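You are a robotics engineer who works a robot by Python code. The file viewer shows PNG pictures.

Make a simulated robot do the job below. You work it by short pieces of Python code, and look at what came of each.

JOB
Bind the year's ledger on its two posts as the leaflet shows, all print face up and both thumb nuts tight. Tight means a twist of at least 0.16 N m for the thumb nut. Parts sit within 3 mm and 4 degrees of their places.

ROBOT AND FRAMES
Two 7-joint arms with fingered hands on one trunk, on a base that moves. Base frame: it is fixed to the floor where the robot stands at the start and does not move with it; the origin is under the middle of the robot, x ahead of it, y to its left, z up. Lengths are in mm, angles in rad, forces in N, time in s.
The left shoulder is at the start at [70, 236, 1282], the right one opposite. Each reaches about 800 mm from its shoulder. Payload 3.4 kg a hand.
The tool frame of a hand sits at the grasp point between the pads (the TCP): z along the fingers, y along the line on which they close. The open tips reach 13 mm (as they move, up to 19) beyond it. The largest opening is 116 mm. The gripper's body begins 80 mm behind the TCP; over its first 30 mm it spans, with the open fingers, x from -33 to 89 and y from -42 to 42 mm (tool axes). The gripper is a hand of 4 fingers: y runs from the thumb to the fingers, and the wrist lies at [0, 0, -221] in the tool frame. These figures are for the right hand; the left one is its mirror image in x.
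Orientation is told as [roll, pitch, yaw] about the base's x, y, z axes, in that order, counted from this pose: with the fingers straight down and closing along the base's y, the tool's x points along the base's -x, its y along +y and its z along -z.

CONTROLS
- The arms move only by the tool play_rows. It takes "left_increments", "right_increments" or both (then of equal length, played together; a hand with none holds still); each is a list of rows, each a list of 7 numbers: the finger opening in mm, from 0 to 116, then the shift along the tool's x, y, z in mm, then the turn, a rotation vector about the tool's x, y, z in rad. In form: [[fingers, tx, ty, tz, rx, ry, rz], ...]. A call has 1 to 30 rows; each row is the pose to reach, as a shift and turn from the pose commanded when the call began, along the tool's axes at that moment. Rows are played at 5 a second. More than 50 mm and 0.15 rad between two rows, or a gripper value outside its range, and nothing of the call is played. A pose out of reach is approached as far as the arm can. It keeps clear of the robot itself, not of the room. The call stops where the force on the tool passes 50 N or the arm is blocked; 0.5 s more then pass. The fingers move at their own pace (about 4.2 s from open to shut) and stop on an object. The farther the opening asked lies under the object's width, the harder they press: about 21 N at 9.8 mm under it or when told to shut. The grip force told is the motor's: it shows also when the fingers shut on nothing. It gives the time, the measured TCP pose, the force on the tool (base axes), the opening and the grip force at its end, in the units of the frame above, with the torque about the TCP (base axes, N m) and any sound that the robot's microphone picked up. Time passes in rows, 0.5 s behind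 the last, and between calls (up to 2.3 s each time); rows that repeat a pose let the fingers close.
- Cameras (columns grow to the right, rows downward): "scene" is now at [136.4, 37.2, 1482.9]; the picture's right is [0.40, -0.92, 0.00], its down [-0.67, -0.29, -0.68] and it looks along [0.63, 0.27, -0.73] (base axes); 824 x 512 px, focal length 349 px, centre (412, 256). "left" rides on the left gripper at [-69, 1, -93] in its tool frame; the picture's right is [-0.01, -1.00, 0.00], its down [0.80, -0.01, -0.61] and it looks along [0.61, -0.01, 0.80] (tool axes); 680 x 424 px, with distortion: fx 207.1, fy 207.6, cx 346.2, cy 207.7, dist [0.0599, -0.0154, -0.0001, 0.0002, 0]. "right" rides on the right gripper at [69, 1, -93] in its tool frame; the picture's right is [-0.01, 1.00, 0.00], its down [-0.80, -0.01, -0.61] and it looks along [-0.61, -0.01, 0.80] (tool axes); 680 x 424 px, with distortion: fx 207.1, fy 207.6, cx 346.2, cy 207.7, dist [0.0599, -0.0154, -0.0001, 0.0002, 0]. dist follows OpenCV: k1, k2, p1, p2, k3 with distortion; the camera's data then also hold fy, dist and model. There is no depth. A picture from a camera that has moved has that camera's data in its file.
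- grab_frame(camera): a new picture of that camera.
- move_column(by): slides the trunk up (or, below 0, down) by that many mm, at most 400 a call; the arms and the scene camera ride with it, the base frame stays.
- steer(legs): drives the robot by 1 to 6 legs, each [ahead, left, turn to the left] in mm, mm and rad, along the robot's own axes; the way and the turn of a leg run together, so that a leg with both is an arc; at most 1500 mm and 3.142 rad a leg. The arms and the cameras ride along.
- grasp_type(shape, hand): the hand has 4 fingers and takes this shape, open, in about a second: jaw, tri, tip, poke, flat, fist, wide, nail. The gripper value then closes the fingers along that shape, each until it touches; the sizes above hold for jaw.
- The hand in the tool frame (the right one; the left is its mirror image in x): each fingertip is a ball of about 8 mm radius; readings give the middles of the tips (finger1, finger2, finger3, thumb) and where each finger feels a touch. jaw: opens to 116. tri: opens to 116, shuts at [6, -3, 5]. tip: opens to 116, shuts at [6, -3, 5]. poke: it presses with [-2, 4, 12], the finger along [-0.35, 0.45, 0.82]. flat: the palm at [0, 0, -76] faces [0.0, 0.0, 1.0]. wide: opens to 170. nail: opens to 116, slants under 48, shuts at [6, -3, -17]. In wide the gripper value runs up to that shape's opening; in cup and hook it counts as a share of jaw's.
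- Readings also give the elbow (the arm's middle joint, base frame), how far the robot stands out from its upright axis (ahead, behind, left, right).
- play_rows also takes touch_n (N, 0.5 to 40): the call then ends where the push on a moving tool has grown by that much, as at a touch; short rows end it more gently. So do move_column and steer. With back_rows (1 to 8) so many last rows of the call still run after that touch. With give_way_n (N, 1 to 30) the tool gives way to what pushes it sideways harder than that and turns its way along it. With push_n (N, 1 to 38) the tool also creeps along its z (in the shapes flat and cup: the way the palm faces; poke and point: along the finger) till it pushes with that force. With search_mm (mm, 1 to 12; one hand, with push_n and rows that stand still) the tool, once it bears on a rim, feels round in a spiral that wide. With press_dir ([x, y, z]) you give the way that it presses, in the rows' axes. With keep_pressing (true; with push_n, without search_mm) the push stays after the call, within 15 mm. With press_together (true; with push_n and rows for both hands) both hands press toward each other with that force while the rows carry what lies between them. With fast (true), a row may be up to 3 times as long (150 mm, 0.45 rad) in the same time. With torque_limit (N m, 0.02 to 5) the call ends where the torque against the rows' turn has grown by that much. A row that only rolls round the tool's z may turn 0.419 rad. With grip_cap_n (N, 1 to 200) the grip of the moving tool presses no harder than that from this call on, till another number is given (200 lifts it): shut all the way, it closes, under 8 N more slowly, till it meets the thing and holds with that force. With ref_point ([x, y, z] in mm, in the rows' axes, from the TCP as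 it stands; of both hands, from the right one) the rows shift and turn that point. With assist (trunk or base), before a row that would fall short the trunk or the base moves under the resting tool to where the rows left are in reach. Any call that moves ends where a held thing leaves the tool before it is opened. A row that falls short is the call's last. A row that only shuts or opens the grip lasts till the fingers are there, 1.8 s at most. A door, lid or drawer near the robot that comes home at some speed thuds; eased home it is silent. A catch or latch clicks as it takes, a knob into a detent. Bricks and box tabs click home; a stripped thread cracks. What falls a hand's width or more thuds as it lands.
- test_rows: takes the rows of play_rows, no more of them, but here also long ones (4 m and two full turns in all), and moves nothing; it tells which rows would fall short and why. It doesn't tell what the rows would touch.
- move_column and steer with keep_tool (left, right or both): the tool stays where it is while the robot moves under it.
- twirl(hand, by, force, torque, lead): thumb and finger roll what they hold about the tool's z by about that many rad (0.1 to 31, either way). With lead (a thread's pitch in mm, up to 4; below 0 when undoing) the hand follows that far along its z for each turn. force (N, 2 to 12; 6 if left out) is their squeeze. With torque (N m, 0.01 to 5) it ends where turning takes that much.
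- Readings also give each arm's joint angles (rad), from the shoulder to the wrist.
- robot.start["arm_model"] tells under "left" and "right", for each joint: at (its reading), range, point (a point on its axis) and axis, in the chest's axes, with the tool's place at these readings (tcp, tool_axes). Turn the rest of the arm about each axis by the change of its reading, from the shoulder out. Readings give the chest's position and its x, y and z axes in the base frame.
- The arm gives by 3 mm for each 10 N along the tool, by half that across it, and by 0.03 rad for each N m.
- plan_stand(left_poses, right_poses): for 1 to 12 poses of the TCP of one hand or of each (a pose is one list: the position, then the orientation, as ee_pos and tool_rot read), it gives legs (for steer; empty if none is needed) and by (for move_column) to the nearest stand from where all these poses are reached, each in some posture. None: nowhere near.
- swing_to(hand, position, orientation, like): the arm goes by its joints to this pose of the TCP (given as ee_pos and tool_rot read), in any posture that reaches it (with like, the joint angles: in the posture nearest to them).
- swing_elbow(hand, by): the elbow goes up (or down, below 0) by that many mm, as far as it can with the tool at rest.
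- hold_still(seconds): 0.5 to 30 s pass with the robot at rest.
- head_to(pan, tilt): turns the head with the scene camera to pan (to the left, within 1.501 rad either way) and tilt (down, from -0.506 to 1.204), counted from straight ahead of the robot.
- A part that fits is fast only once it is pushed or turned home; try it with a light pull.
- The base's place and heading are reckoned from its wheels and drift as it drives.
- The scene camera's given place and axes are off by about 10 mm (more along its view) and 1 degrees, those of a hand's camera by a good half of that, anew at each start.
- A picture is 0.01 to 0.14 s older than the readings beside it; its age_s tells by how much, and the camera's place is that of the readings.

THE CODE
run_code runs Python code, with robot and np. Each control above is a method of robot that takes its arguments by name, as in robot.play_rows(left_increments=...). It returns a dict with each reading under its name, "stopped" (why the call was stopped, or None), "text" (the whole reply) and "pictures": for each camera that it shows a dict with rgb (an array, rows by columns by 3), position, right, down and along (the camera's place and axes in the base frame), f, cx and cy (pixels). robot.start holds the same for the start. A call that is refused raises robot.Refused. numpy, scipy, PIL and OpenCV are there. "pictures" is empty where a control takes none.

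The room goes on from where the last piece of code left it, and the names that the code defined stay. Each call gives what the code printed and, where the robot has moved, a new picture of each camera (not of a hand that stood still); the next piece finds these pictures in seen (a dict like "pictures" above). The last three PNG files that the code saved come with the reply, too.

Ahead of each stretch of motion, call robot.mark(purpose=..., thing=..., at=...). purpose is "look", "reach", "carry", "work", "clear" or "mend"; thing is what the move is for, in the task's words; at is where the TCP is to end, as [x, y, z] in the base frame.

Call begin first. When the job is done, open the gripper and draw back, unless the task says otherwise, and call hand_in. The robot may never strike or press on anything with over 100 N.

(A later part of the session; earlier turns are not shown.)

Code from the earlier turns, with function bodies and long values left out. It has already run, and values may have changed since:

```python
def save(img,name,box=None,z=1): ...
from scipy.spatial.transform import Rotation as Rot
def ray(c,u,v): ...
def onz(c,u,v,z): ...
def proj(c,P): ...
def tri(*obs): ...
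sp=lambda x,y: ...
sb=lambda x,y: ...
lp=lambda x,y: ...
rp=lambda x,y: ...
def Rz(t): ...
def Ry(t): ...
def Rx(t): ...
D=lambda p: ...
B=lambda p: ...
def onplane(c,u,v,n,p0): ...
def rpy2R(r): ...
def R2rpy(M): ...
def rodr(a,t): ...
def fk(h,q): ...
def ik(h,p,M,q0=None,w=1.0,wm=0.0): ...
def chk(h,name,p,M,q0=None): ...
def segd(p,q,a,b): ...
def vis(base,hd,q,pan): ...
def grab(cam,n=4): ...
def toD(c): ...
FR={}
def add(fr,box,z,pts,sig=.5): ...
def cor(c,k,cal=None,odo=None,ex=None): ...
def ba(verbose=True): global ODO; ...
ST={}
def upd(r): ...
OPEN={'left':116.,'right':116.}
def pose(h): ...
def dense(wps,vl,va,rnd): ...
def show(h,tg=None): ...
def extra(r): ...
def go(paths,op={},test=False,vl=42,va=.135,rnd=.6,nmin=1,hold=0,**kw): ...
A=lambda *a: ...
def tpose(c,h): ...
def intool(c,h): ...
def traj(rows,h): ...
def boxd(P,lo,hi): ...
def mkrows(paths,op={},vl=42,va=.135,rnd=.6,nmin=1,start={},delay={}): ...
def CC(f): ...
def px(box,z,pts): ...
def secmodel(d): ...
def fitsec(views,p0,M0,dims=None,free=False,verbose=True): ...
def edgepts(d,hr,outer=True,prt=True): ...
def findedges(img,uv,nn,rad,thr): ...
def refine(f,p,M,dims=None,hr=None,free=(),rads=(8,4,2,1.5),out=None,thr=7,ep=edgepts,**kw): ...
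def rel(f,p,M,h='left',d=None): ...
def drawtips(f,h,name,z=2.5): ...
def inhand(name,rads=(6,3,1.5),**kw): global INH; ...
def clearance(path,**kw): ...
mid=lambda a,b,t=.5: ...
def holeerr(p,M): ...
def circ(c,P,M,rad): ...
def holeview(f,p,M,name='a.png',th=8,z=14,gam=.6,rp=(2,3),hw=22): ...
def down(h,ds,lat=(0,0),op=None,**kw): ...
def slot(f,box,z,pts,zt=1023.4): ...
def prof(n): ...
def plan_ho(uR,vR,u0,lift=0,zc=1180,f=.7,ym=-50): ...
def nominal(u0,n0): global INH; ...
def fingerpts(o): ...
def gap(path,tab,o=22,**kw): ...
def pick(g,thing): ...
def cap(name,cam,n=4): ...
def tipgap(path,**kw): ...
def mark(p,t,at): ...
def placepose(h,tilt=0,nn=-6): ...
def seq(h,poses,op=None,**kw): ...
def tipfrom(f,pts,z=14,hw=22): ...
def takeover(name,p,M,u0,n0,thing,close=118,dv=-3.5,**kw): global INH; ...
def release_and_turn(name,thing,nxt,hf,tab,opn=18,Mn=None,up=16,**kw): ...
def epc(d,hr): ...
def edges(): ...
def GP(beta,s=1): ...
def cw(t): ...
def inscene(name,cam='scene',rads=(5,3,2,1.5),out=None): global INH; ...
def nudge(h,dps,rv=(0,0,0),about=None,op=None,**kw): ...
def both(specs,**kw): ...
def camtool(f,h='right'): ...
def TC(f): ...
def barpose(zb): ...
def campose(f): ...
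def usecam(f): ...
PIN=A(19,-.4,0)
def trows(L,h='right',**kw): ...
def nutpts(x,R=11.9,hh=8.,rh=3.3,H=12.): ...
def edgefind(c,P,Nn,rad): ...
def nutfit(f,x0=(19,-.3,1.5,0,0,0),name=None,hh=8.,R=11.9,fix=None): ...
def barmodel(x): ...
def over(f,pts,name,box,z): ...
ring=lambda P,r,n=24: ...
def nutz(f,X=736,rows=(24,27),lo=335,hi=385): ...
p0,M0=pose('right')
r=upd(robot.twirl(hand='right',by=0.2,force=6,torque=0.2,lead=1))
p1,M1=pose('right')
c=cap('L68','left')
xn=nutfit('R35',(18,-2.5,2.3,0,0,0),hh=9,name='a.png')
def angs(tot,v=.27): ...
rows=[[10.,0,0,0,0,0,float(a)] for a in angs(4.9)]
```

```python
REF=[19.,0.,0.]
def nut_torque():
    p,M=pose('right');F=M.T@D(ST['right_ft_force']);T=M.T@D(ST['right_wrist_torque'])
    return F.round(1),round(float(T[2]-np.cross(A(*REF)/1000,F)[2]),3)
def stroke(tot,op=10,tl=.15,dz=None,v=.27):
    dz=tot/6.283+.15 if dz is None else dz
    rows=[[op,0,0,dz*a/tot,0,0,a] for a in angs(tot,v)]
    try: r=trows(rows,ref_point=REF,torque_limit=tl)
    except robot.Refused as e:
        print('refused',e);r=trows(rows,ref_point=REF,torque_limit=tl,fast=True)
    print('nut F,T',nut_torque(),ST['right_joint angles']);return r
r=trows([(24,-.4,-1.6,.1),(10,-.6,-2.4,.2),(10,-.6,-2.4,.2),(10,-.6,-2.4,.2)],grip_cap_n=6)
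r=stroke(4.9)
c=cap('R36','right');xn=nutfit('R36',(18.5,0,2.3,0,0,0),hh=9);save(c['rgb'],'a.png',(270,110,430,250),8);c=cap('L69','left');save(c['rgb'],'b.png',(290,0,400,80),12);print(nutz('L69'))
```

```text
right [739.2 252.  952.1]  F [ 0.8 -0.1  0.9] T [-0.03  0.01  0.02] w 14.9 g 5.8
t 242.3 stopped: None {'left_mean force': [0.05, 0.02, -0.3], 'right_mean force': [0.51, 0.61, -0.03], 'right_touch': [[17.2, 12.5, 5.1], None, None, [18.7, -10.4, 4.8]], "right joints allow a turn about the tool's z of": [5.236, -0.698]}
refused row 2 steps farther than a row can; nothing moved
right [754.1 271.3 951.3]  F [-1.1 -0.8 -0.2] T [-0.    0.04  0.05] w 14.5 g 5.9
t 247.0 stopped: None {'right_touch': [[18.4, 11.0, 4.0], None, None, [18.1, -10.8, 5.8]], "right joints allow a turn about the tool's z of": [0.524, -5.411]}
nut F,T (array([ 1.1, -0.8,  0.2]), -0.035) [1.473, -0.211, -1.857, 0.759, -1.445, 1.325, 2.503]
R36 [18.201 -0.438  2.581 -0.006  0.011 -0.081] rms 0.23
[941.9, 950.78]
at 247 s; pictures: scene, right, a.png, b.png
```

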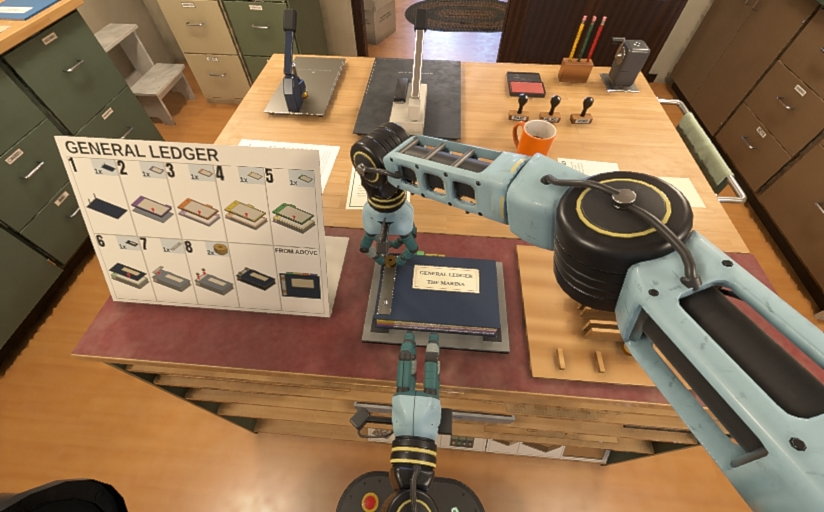

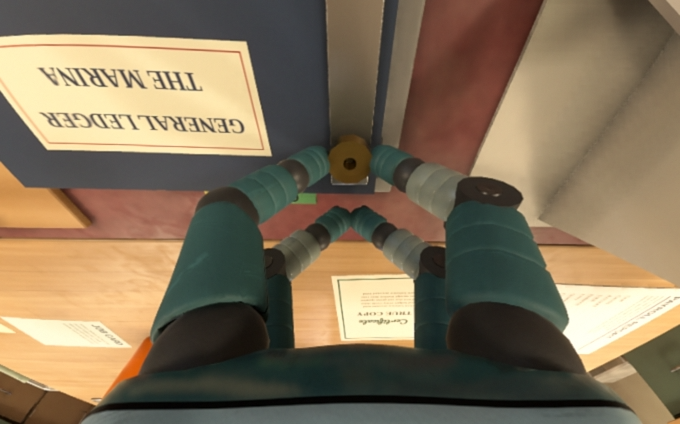

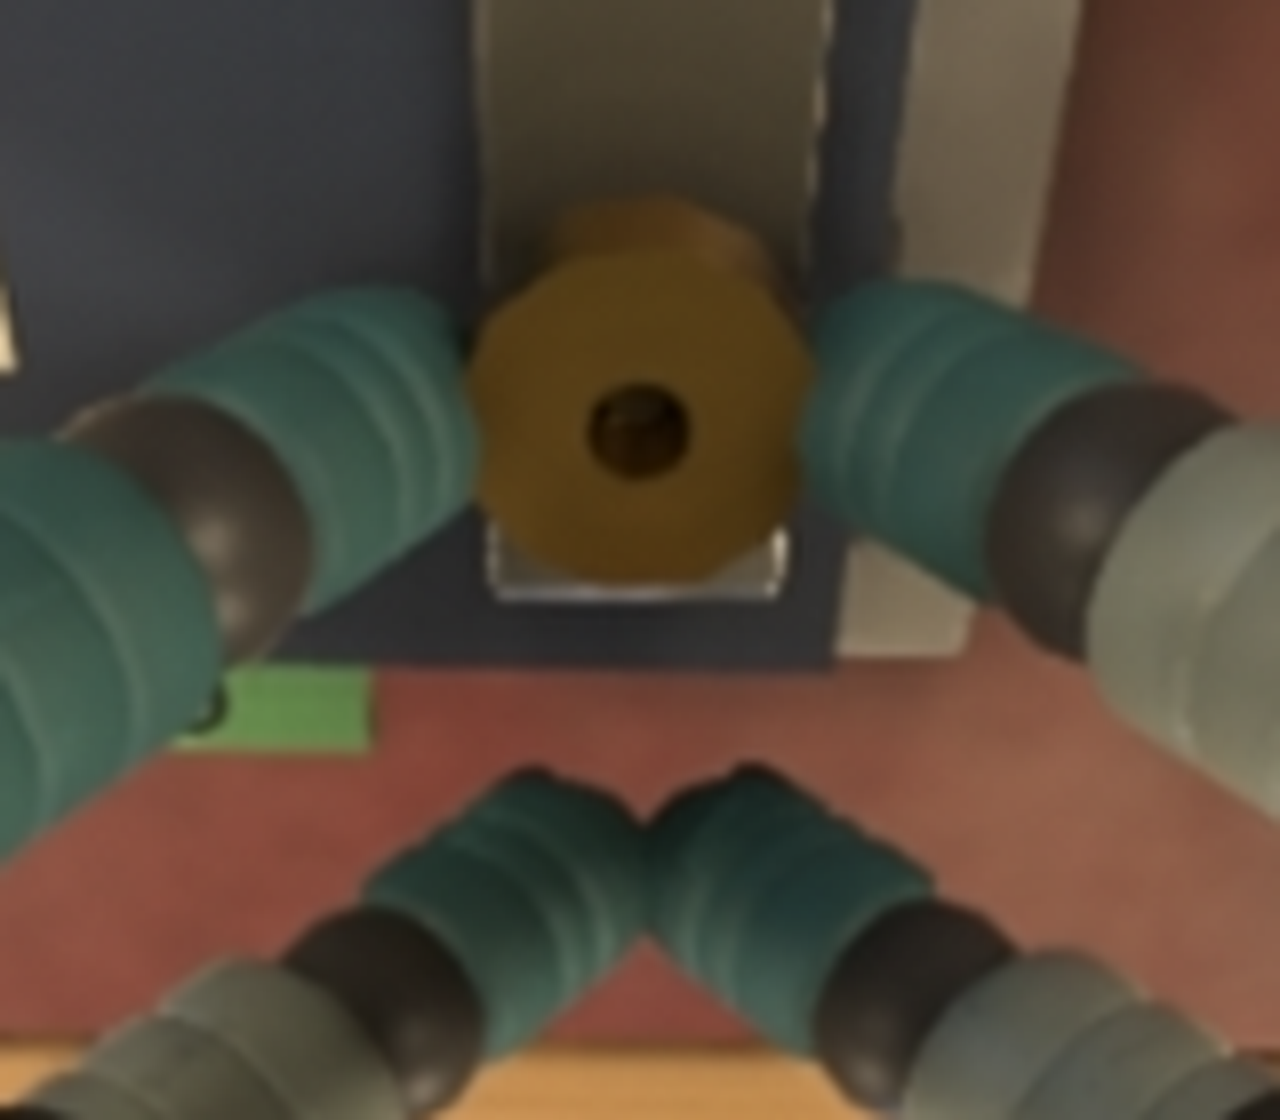

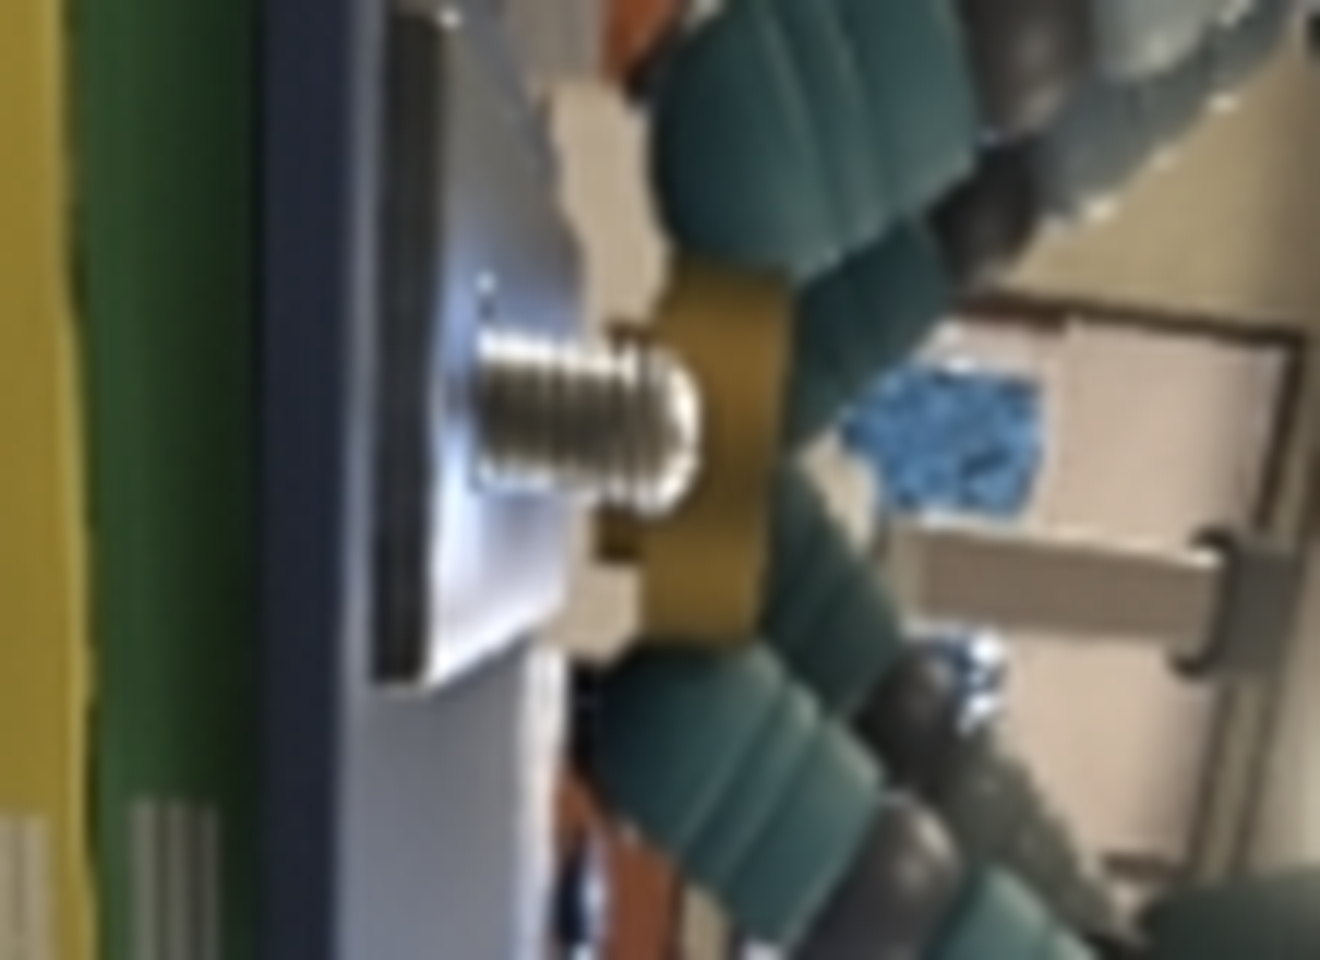

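```python
def stroke(tot,op=10,tl=.15,dz=None,v=.27):
    dz=tot/6.283 if dz is None else dz
    rows=[[op,0,0,dz*a/tot,0,0,a] for a in angs(tot,v)]
    r=trows(rows,ref_point=REF,torque_limit=tl,**({'fast':True} if v>.145 else {}))
    print('nut F,T',nut_torque(),'j7',ST['right_joint angles'][6]);return r
def windback(tot,d=(0,0,0),op=10,o=31,v=.36,**kw):
    rows=[[o,0,0,0,0,0,0]]+[[o,d[0]*a/tot,d[1]*a/tot,d[2]*a/tot-.8*np.sin(np.pi*a/tot),0,0,-a] for a in angs(tot,v)]
    rows+=[[o]+rows[-1][1:]]+[[op]+rows[-1][1:]]*2
    return trows(rows,ref_point=REF,**({'fast':True} if v>.145 else {}),**kw)
NF=[36,69]
def look(X=736,**kw):
    global xn
    NF[0]+=1;NF[1]+=1;fr,fl='R%d'%NF[0],'L%d'%NF[1]
    c=cap(fr,'right');xn=nutfit(fr,(18.3,0,2.4,0,0,0),hh=9);save(c['rgb'],'a.png',(270,110,430,250),7);c=cap(fl,'left');save(c['rgb'],'b.png',(290,0,400,80),11);z=nutz(fl,X,**kw);print('nut z',z);return z
for i in range(2):
    r=windback(5.236)
    if r['stopped']: break
    r=stroke(5.236);look()
    if r['stopped'] or np.hypot(xn[0]-18.5,xn[1])>1.5: break
```

```text
right [745.3 254.3 951.1]  F [-1.8 -0.2  0.6] T [-0.03  0.01  0.02] w 16.1 g 5.7
t 252.6 stopped: None {'left_mean force': [0.16, -0.03, 0.0], 'right_mean force': [-0.85, -0.61, 0.0], 'right_touch': [[18.9, 11.7, 4.2], None, None, [19.2, -11.1, 4.9]], "right joints allow a turn about the tool's z of": [5.585, -0.349]}
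right [754.  272.1 950.3]  F [-0.3 -0.9  0.1] T [-0.01  0.04  0.02] w 15.7 g 6.2
t 257.5 stopped: None {'right_touch': [[18.7, 11.1, 4.8], None, None, [19.0, -10.7, 5.0]], "right joints allow a turn about the tool's z of": [0.524, -5.411]}
nut F,T (array([ 0.3, -0.9, -0.1]), -0.004) j7 2.508
R37 [17.992 -0.24   1.693  0.033  0.004 -0.057] rms 0.21
nut z [941.16, 949.81]
right [746.1 254.6 950.6]  F [ 0.9 -0.6  0.1] T [-0.01 -0.03  0.03] w 13.9 g 6.1
t 263.1 stopped: None {'left_mean force': [-0.03, 0.02, -0.01], 'right_mean force': [0.62, 0.49, 0.31], 'right_touch': [[17.7, 10.8, 5.1], None, None, [19.3, -10.9, 4.5]], "right joints allow a turn about the tool's z of": [5.585, -0.349]}
right [754.3 272.  949.4]  F [1.4 0.1 0. ] T [0.03 0.01 0.03] w 13.3 g 6.0
t 268.2 stopped: None {'right_touch': [[18.2, 11.4, 5.5], None, None, [18.9, -11.6, 5.2]], "right joints allow a turn about the tool's z of": [0.524, -5.411]}
nut F,T (array([-1.4,  0. ,  0. ]), -0.03) j7 2.517
R38 [18.505 -0.445  2.543  0.018  0.011 -0.09 ] rms 0.3
nut z [940.76, 948.98]
at 268 s; pictures: scene, a.png, b.png
```

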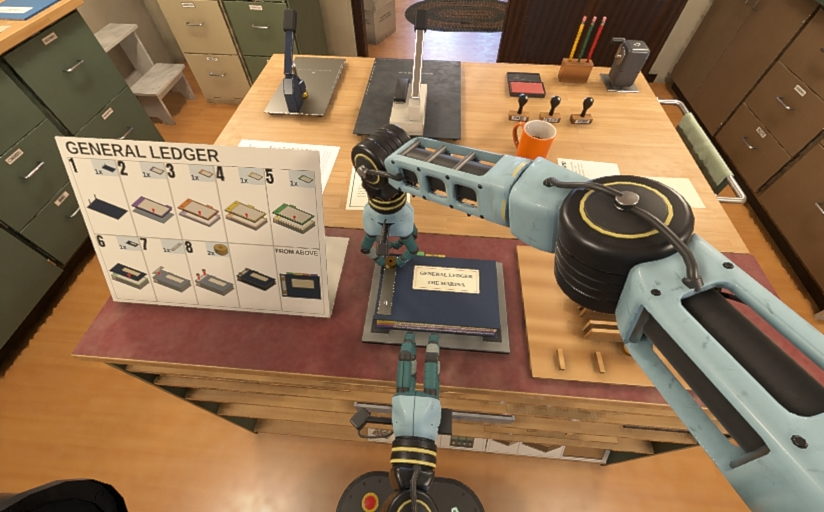

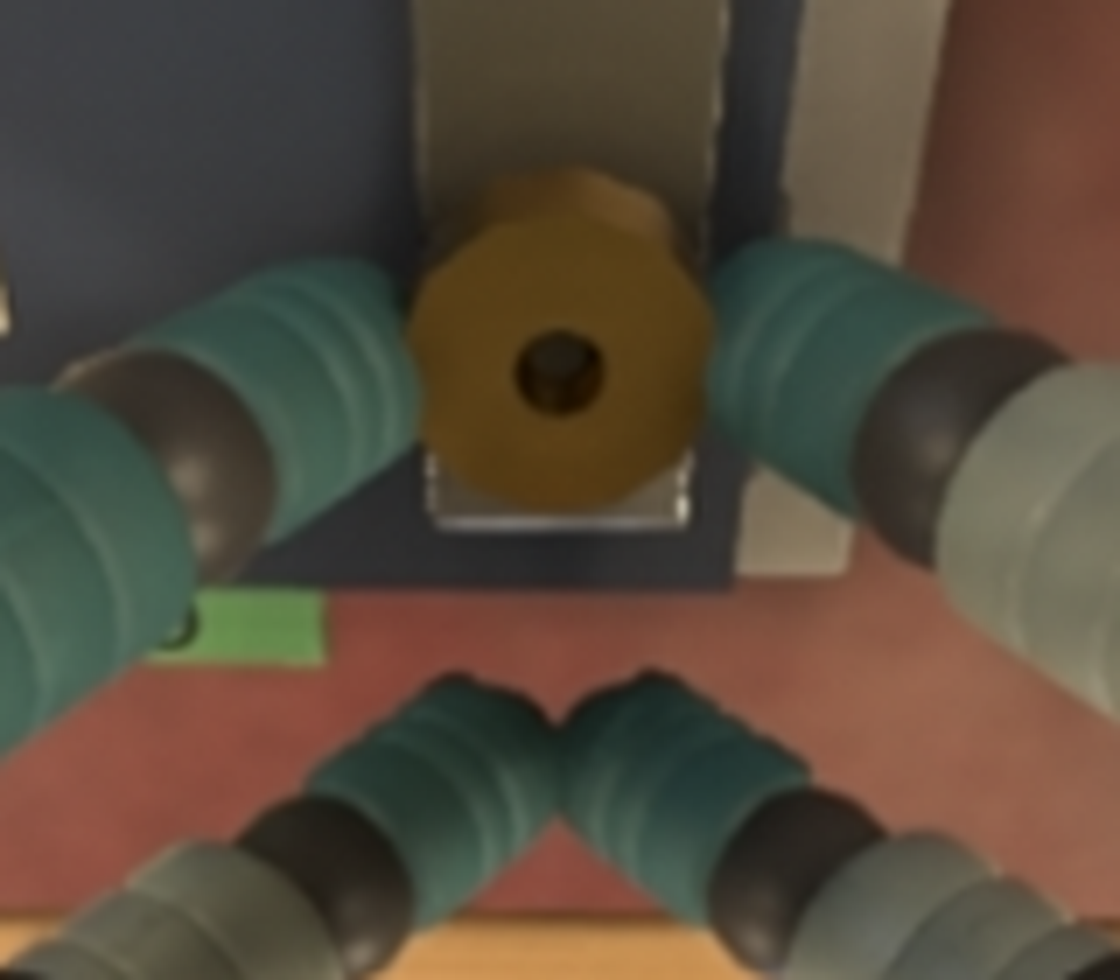

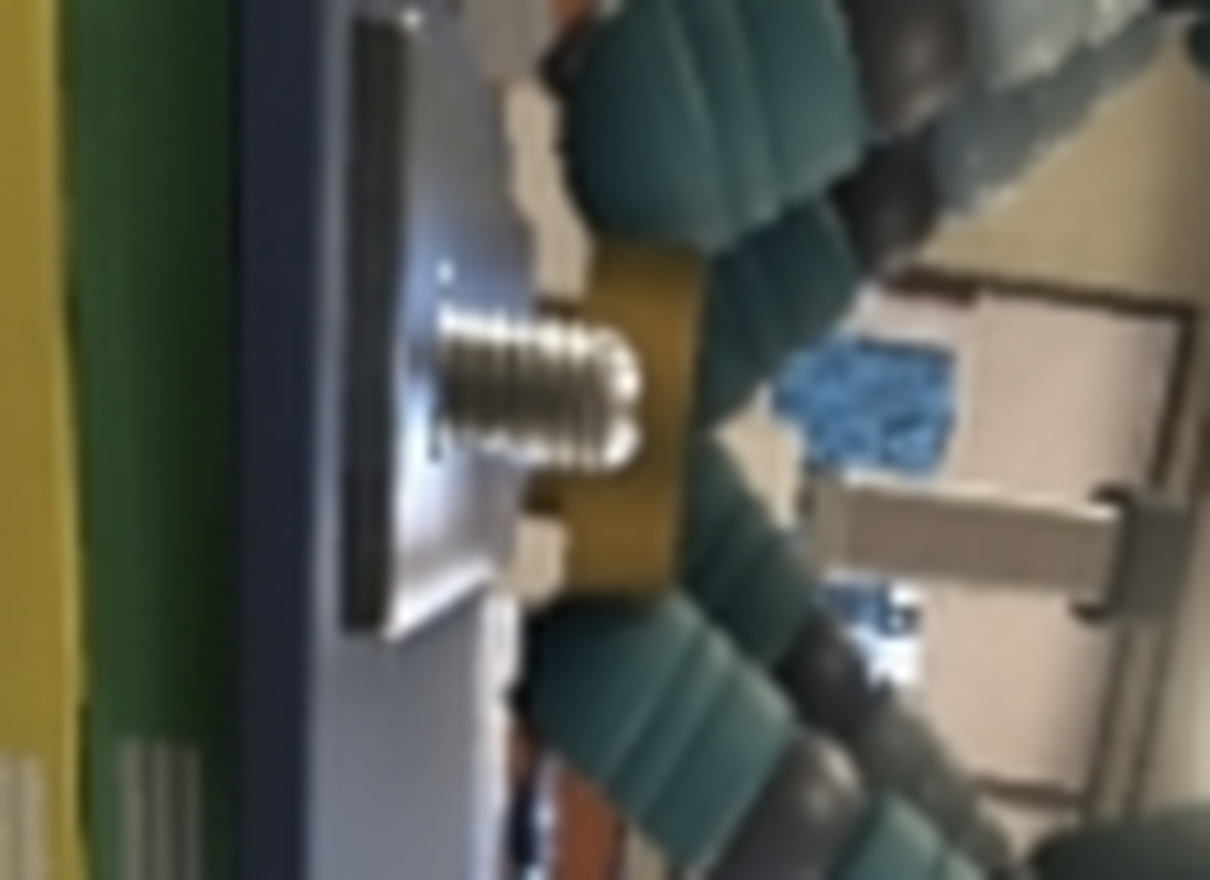

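```python
def windback(tot,d=(0,0,0),op=10,o=31,v=.36,lift=1.,**kw):
    rows=[[o,0,0,0,0,0,0]]+[[o,d[0]*a/tot,d[1]*a/tot,d[2]*a/tot-lift*min(1,a/.4,(tot-a)/.3),0,0,-a] for a in angs(tot,v)]
    rows+=[[o]+rows[-1][1:]]+[[op]+rows[-1][1:]]*2
    return trows(rows,ref_point=REF,**({'fast':True} if v>.145 else {}),**kw)
r=windback(5.29)
if not r['stopped']:
    r=stroke(5.236,tl=.12,dz=.75);look()
```

```text
right [747.5 256.5 949.8]  F [ 0.4 -0.7  0.4] T [ 0.02 -0.02  0.  ] w 16.5 g 5.6
t 274.0 stopped: None {'left_mean force': [0.17, -0.07, -0.13], 'right_mean force': [0.11, 0.19, 0.06], 'right_touch': [[18.8, 9.4, 5.1], None, None, [19.1, -12.4, 3.8]], "right joints allow a turn about the tool's z of": [5.76, -0.175]}
right [754.7 274.  949.7]  F [0.1 2.3 0.1] T [ 0.04  0.02 -0.01] w 16.5 g 6.2
t 278.9 stopped: None {'right_touch': [[18.4, 10.9, 5.2], None, None, [19.9, -10.8, 3.8]], "right joints allow a turn about the tool's z of": [0.524, -5.411]}
nut F,T (array([-0.3,  2.3, -0.1]), -0.034) j7 2.452
R39 [18.456 -0.479  2.151  0.014  0.01  -0.087] rms 0.23
nut z [939.84, 947.8]
at 279 s; pictures: scene, right, a.png, b.png
```

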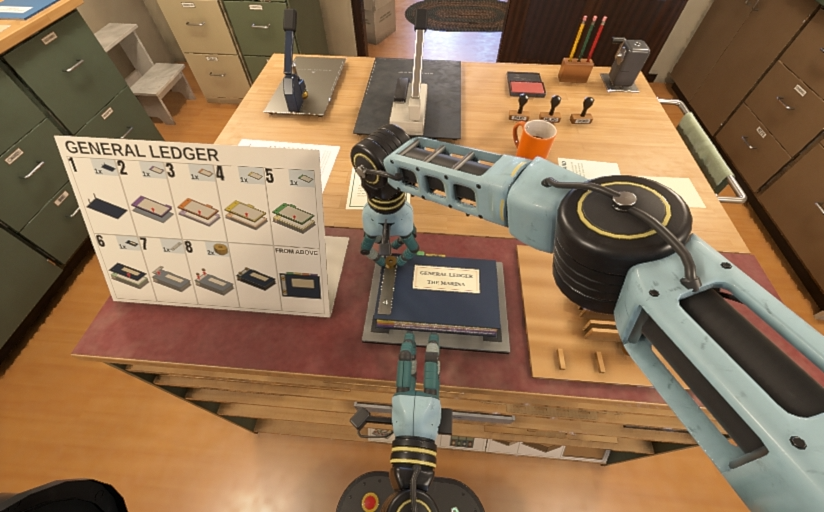

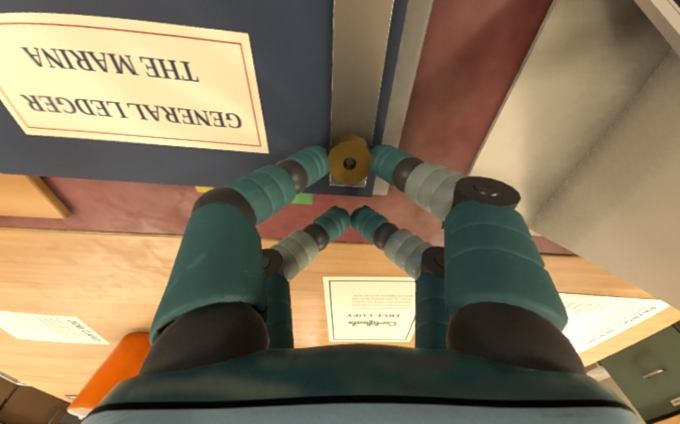

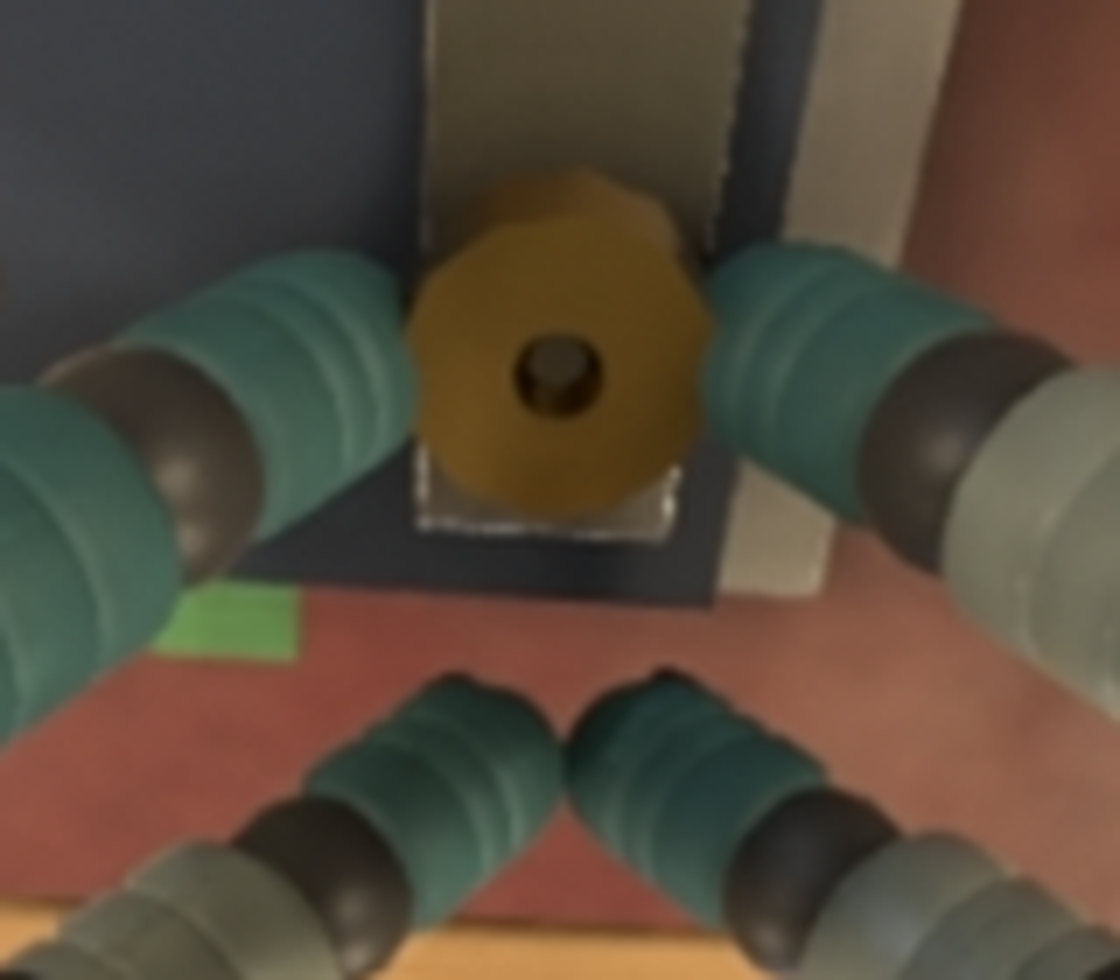

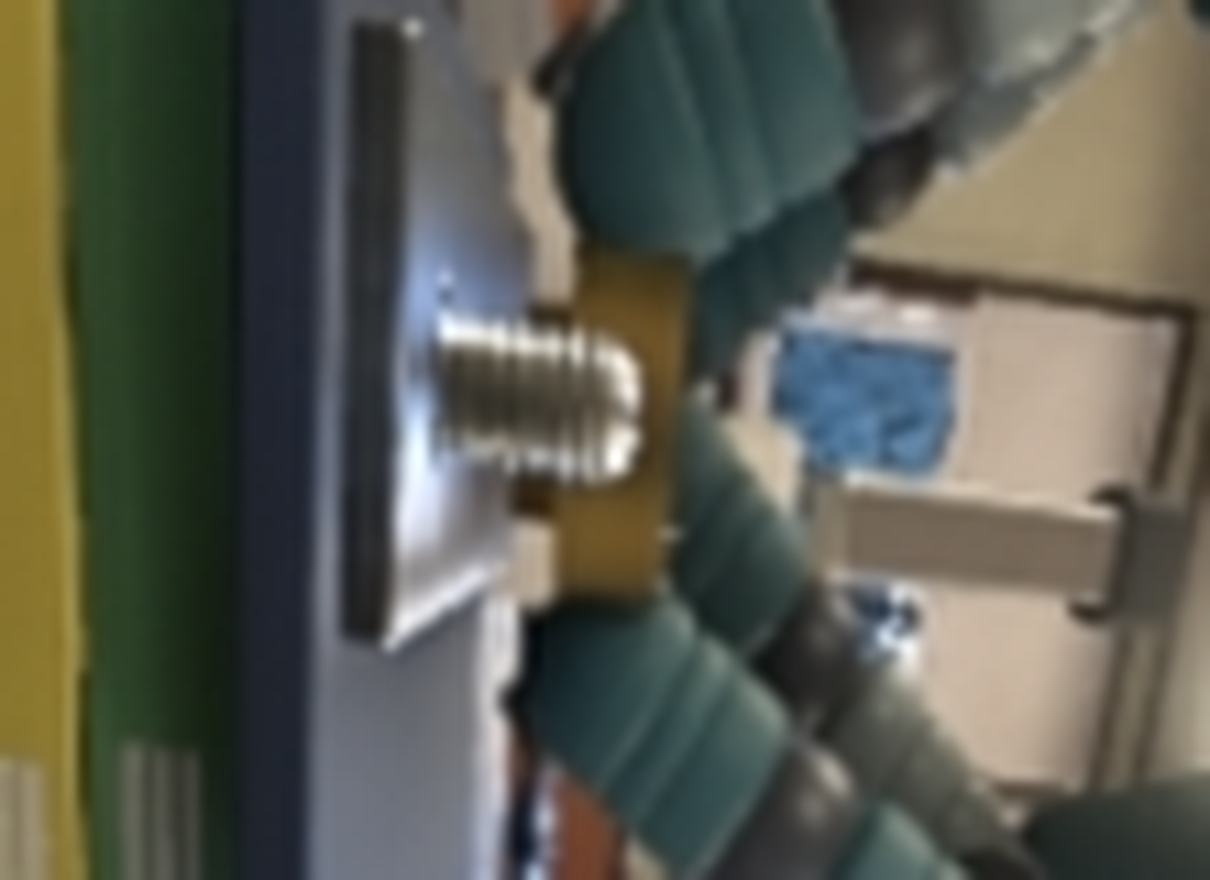

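```python
r=windback(5.236,d=(0,.7,0),op=5,grip_cap_n=14)
if not r['stopped']:
    r=stroke(3.75,op=5,tl=.12,dz=.45,v=.135);look()
```

```text
right [745.4 256.7 950.3]  F [-2.5 -1.6  0.4] T [-0.    0.02  0.09] w 13.4 g 13.7
t 284.6 stopped: None {'left_mean force': [-0.03, 0.07, -0.03], 'right_mean force': [-0.63, -0.73, 0.17], 'right_touch': [[18.1, 11.8, 4.5], None, None, [19.0, -10.4, 5.5]], "right joints allow a turn about the tool's z of": [5.76, -0.175]}
right [736.7 290.2 950. ]  F [ 1.6 -2.5  2.3] T [-0.04 -0.02  0.07] w 12.5 g 13.9
t 291.2 stopped: None {'right_touch': [[18.0, 12.7, 5.0], None, None, [18.8, -11.0, 5.0]], "right joints allow a turn about the tool's z of": [1.92, -4.014]}
nut F,T (array([ 2.5, -1.5, -2.3]), -0.04) j7 1.035
R40 [18.354  0.422  3.193  0.005  0.001 -0.079] rms 0.15
nut z [938.57, 967.28]
at 291 s; pictures: scene, right, a.png, b.png
```

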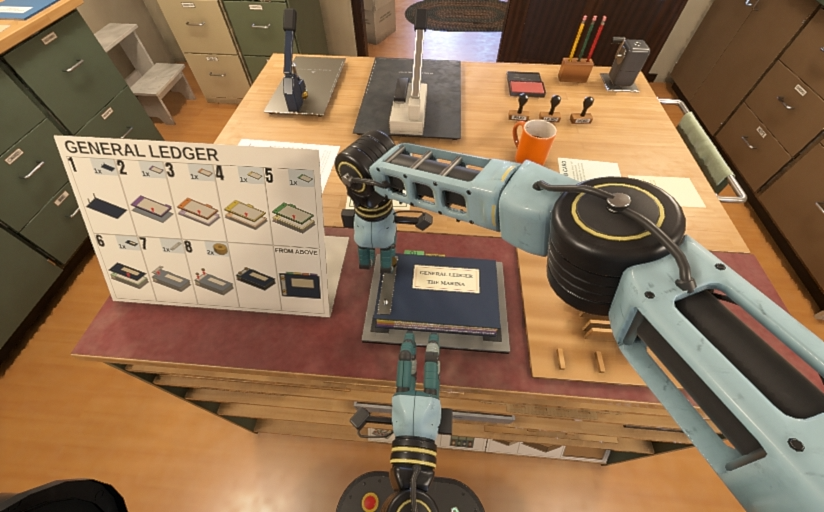

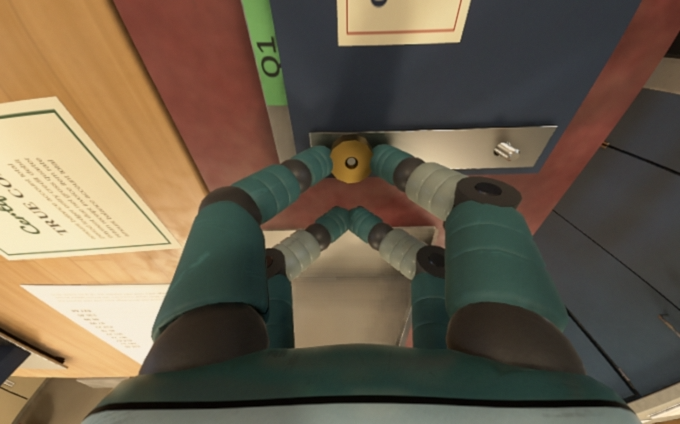

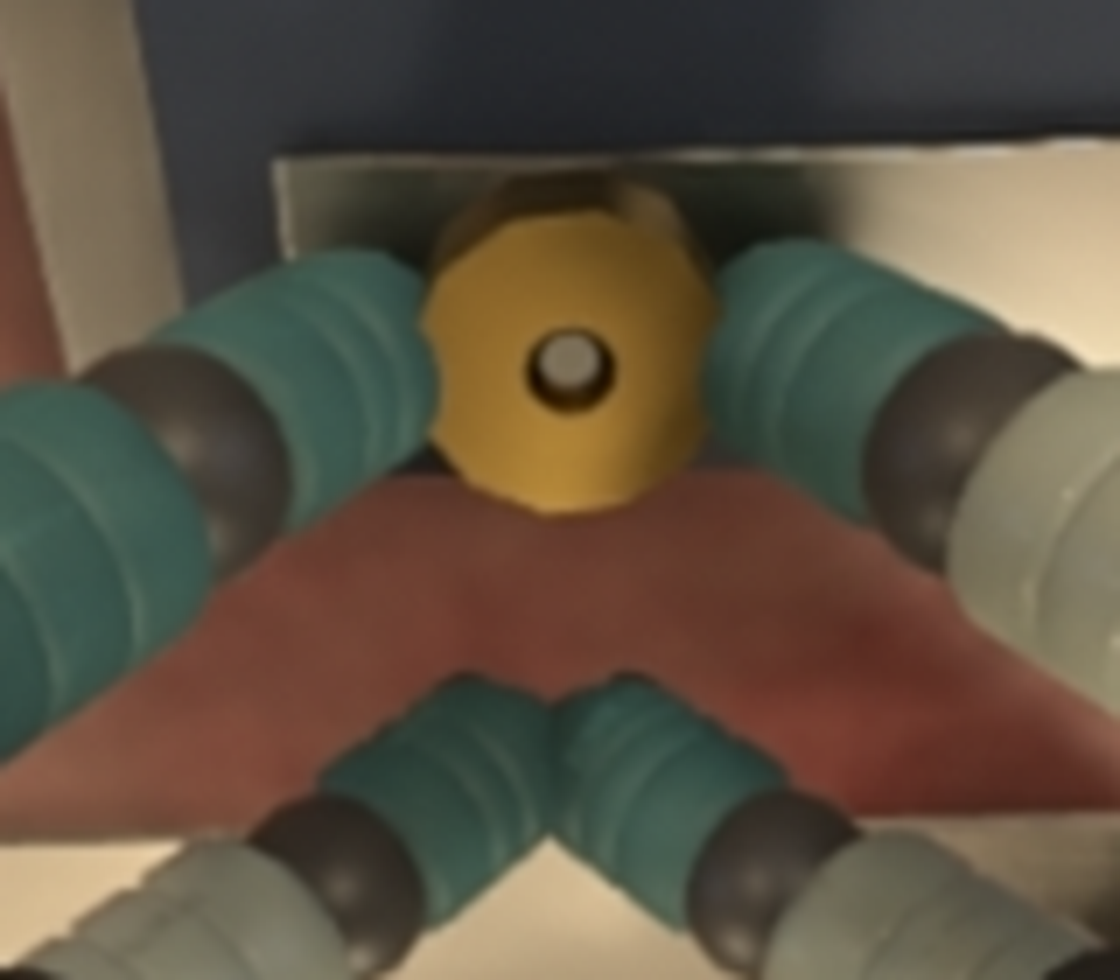

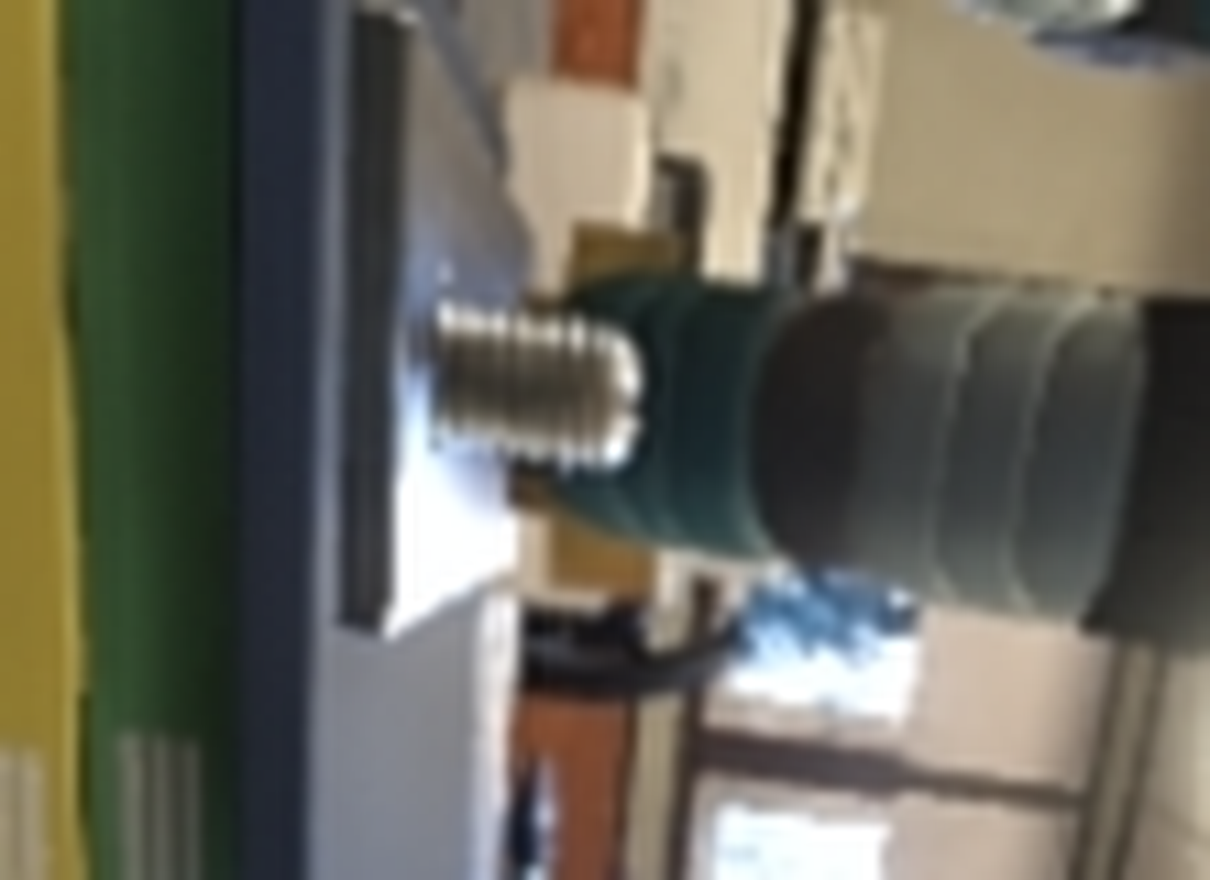

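```python
print(FR['R40'][1]['g'].keys())
r=stroke(1.55,op=5,tl=.14,dz=.1,v=.1);look()
```

```text
dict_keys(['stopped', 'text', 'taken'])
right [754.1 271.5 948.5]  F [ 0.7 -1.2  2. ] T [-0.07  0.03  0.11] w 12.6 g 14.3
t 295.5 stopped: None {'right_touch': [[17.5, 11.5, 4.4], None, None, [18.2, -11.1, 5.2]], "right joints allow a turn about the tool's z of": [0.524, -5.411]}
nut F,T (array([-0.7, -1.2, -2. ]), -0.087) j7 2.512
R41 [17.89   0.108  3.164  0.003  0.006 -0.135] rms 0.19
nut z [938.62, 947.15]
at 296 s; pictures: scene, right, a.png, b.png
```

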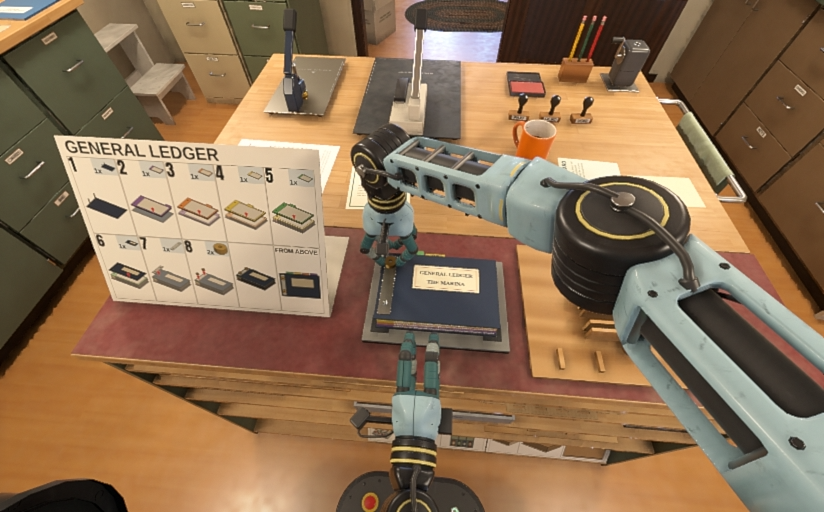

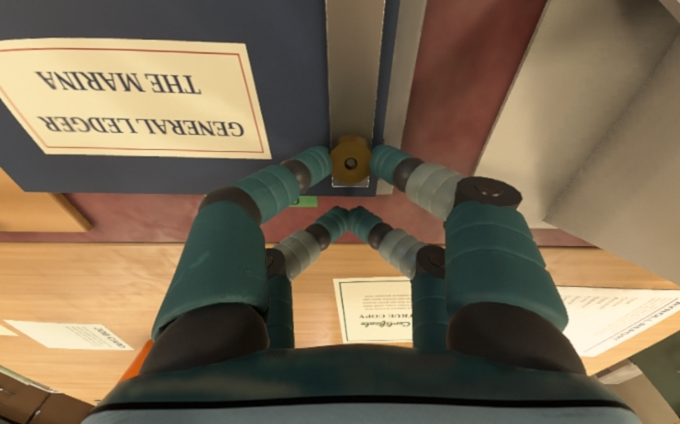

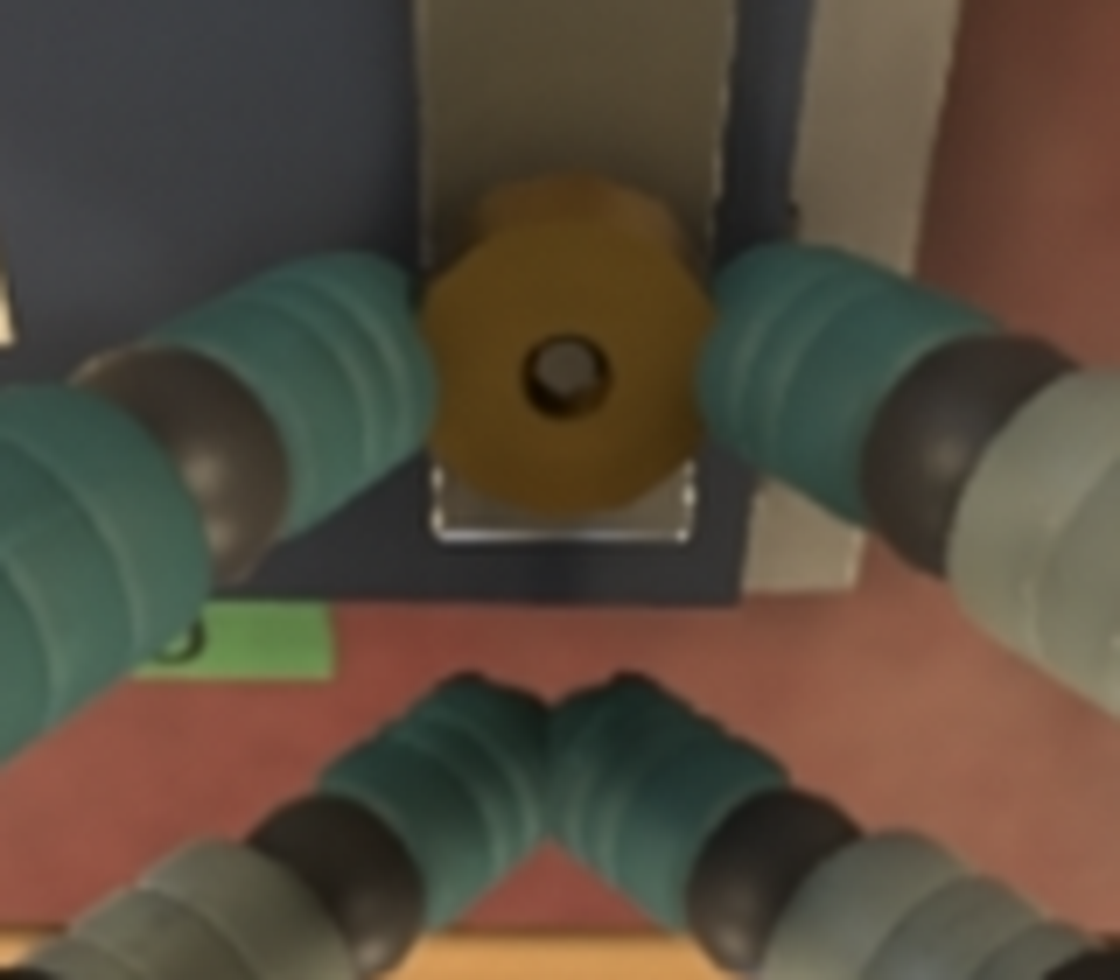

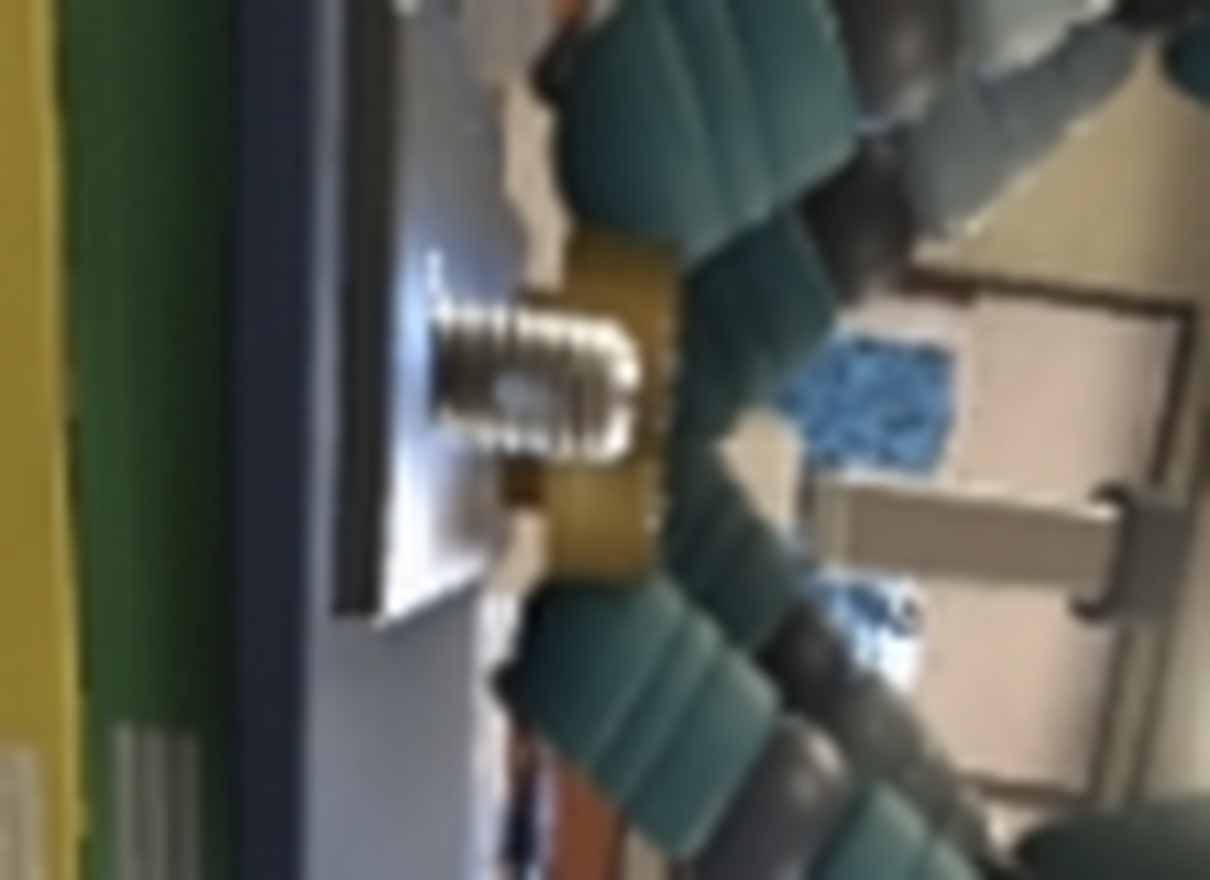

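```python
r=windback(3.78,d=(-.2,0,0),op=0,lift=1.3,grip_cap_n=200)
print(nut_torque())
c=cap('R41b','right');nutfit('R41b',(18.3,0,2.4,0,0,0),hh=9)
if not r['stopped']:
    r=stroke(2.4,op=0,tl=.2,dz=.2,v=.09);look()
```

```text
right [721.1 260.5 948.6]  F [ 0.6 -1.1  0.7] T [-0.07  0.01  0.03] w 15.0 g 21.1
t 301.1 stopped: None {'left_mean force': [0.15, 0.06, 0.18], 'right_mean force': [0.45, -0.16, 0.13], 'right_touch': [[17.7, 12.0, 4.4], None, None, [19.3, -11.1, 3.4]], "right joints allow a turn about the tool's z of": [4.014, -1.92]}
(array([-0.2,  1.3, -0.7]), -0.054)
R41b [18.099 -0.473  2.354  0.001  0.01  -0.039] rms 0.13
right [735.4 302.  949.8]  F [-2. 22.  0.] T [ 0.04 -0.04  0.04] w 6.6 g 20.8
t 308.3 stopped: None {'right_touch': [None, None, None, [19.8, -5.5, 2.0]], "right joints allow a turn about the tool's z of": [1.745, -4.189]}
nut F,T (array([-21.3,   5.5,   0.1]), -0.145) j7 1.201
R42 [17.128 -0.422  4.029 -0.091 -0.028  0.049] rms 0.25
nut z [938.44, 940.24]
at 308 s; pictures: scene, right, a.png, b.png
```

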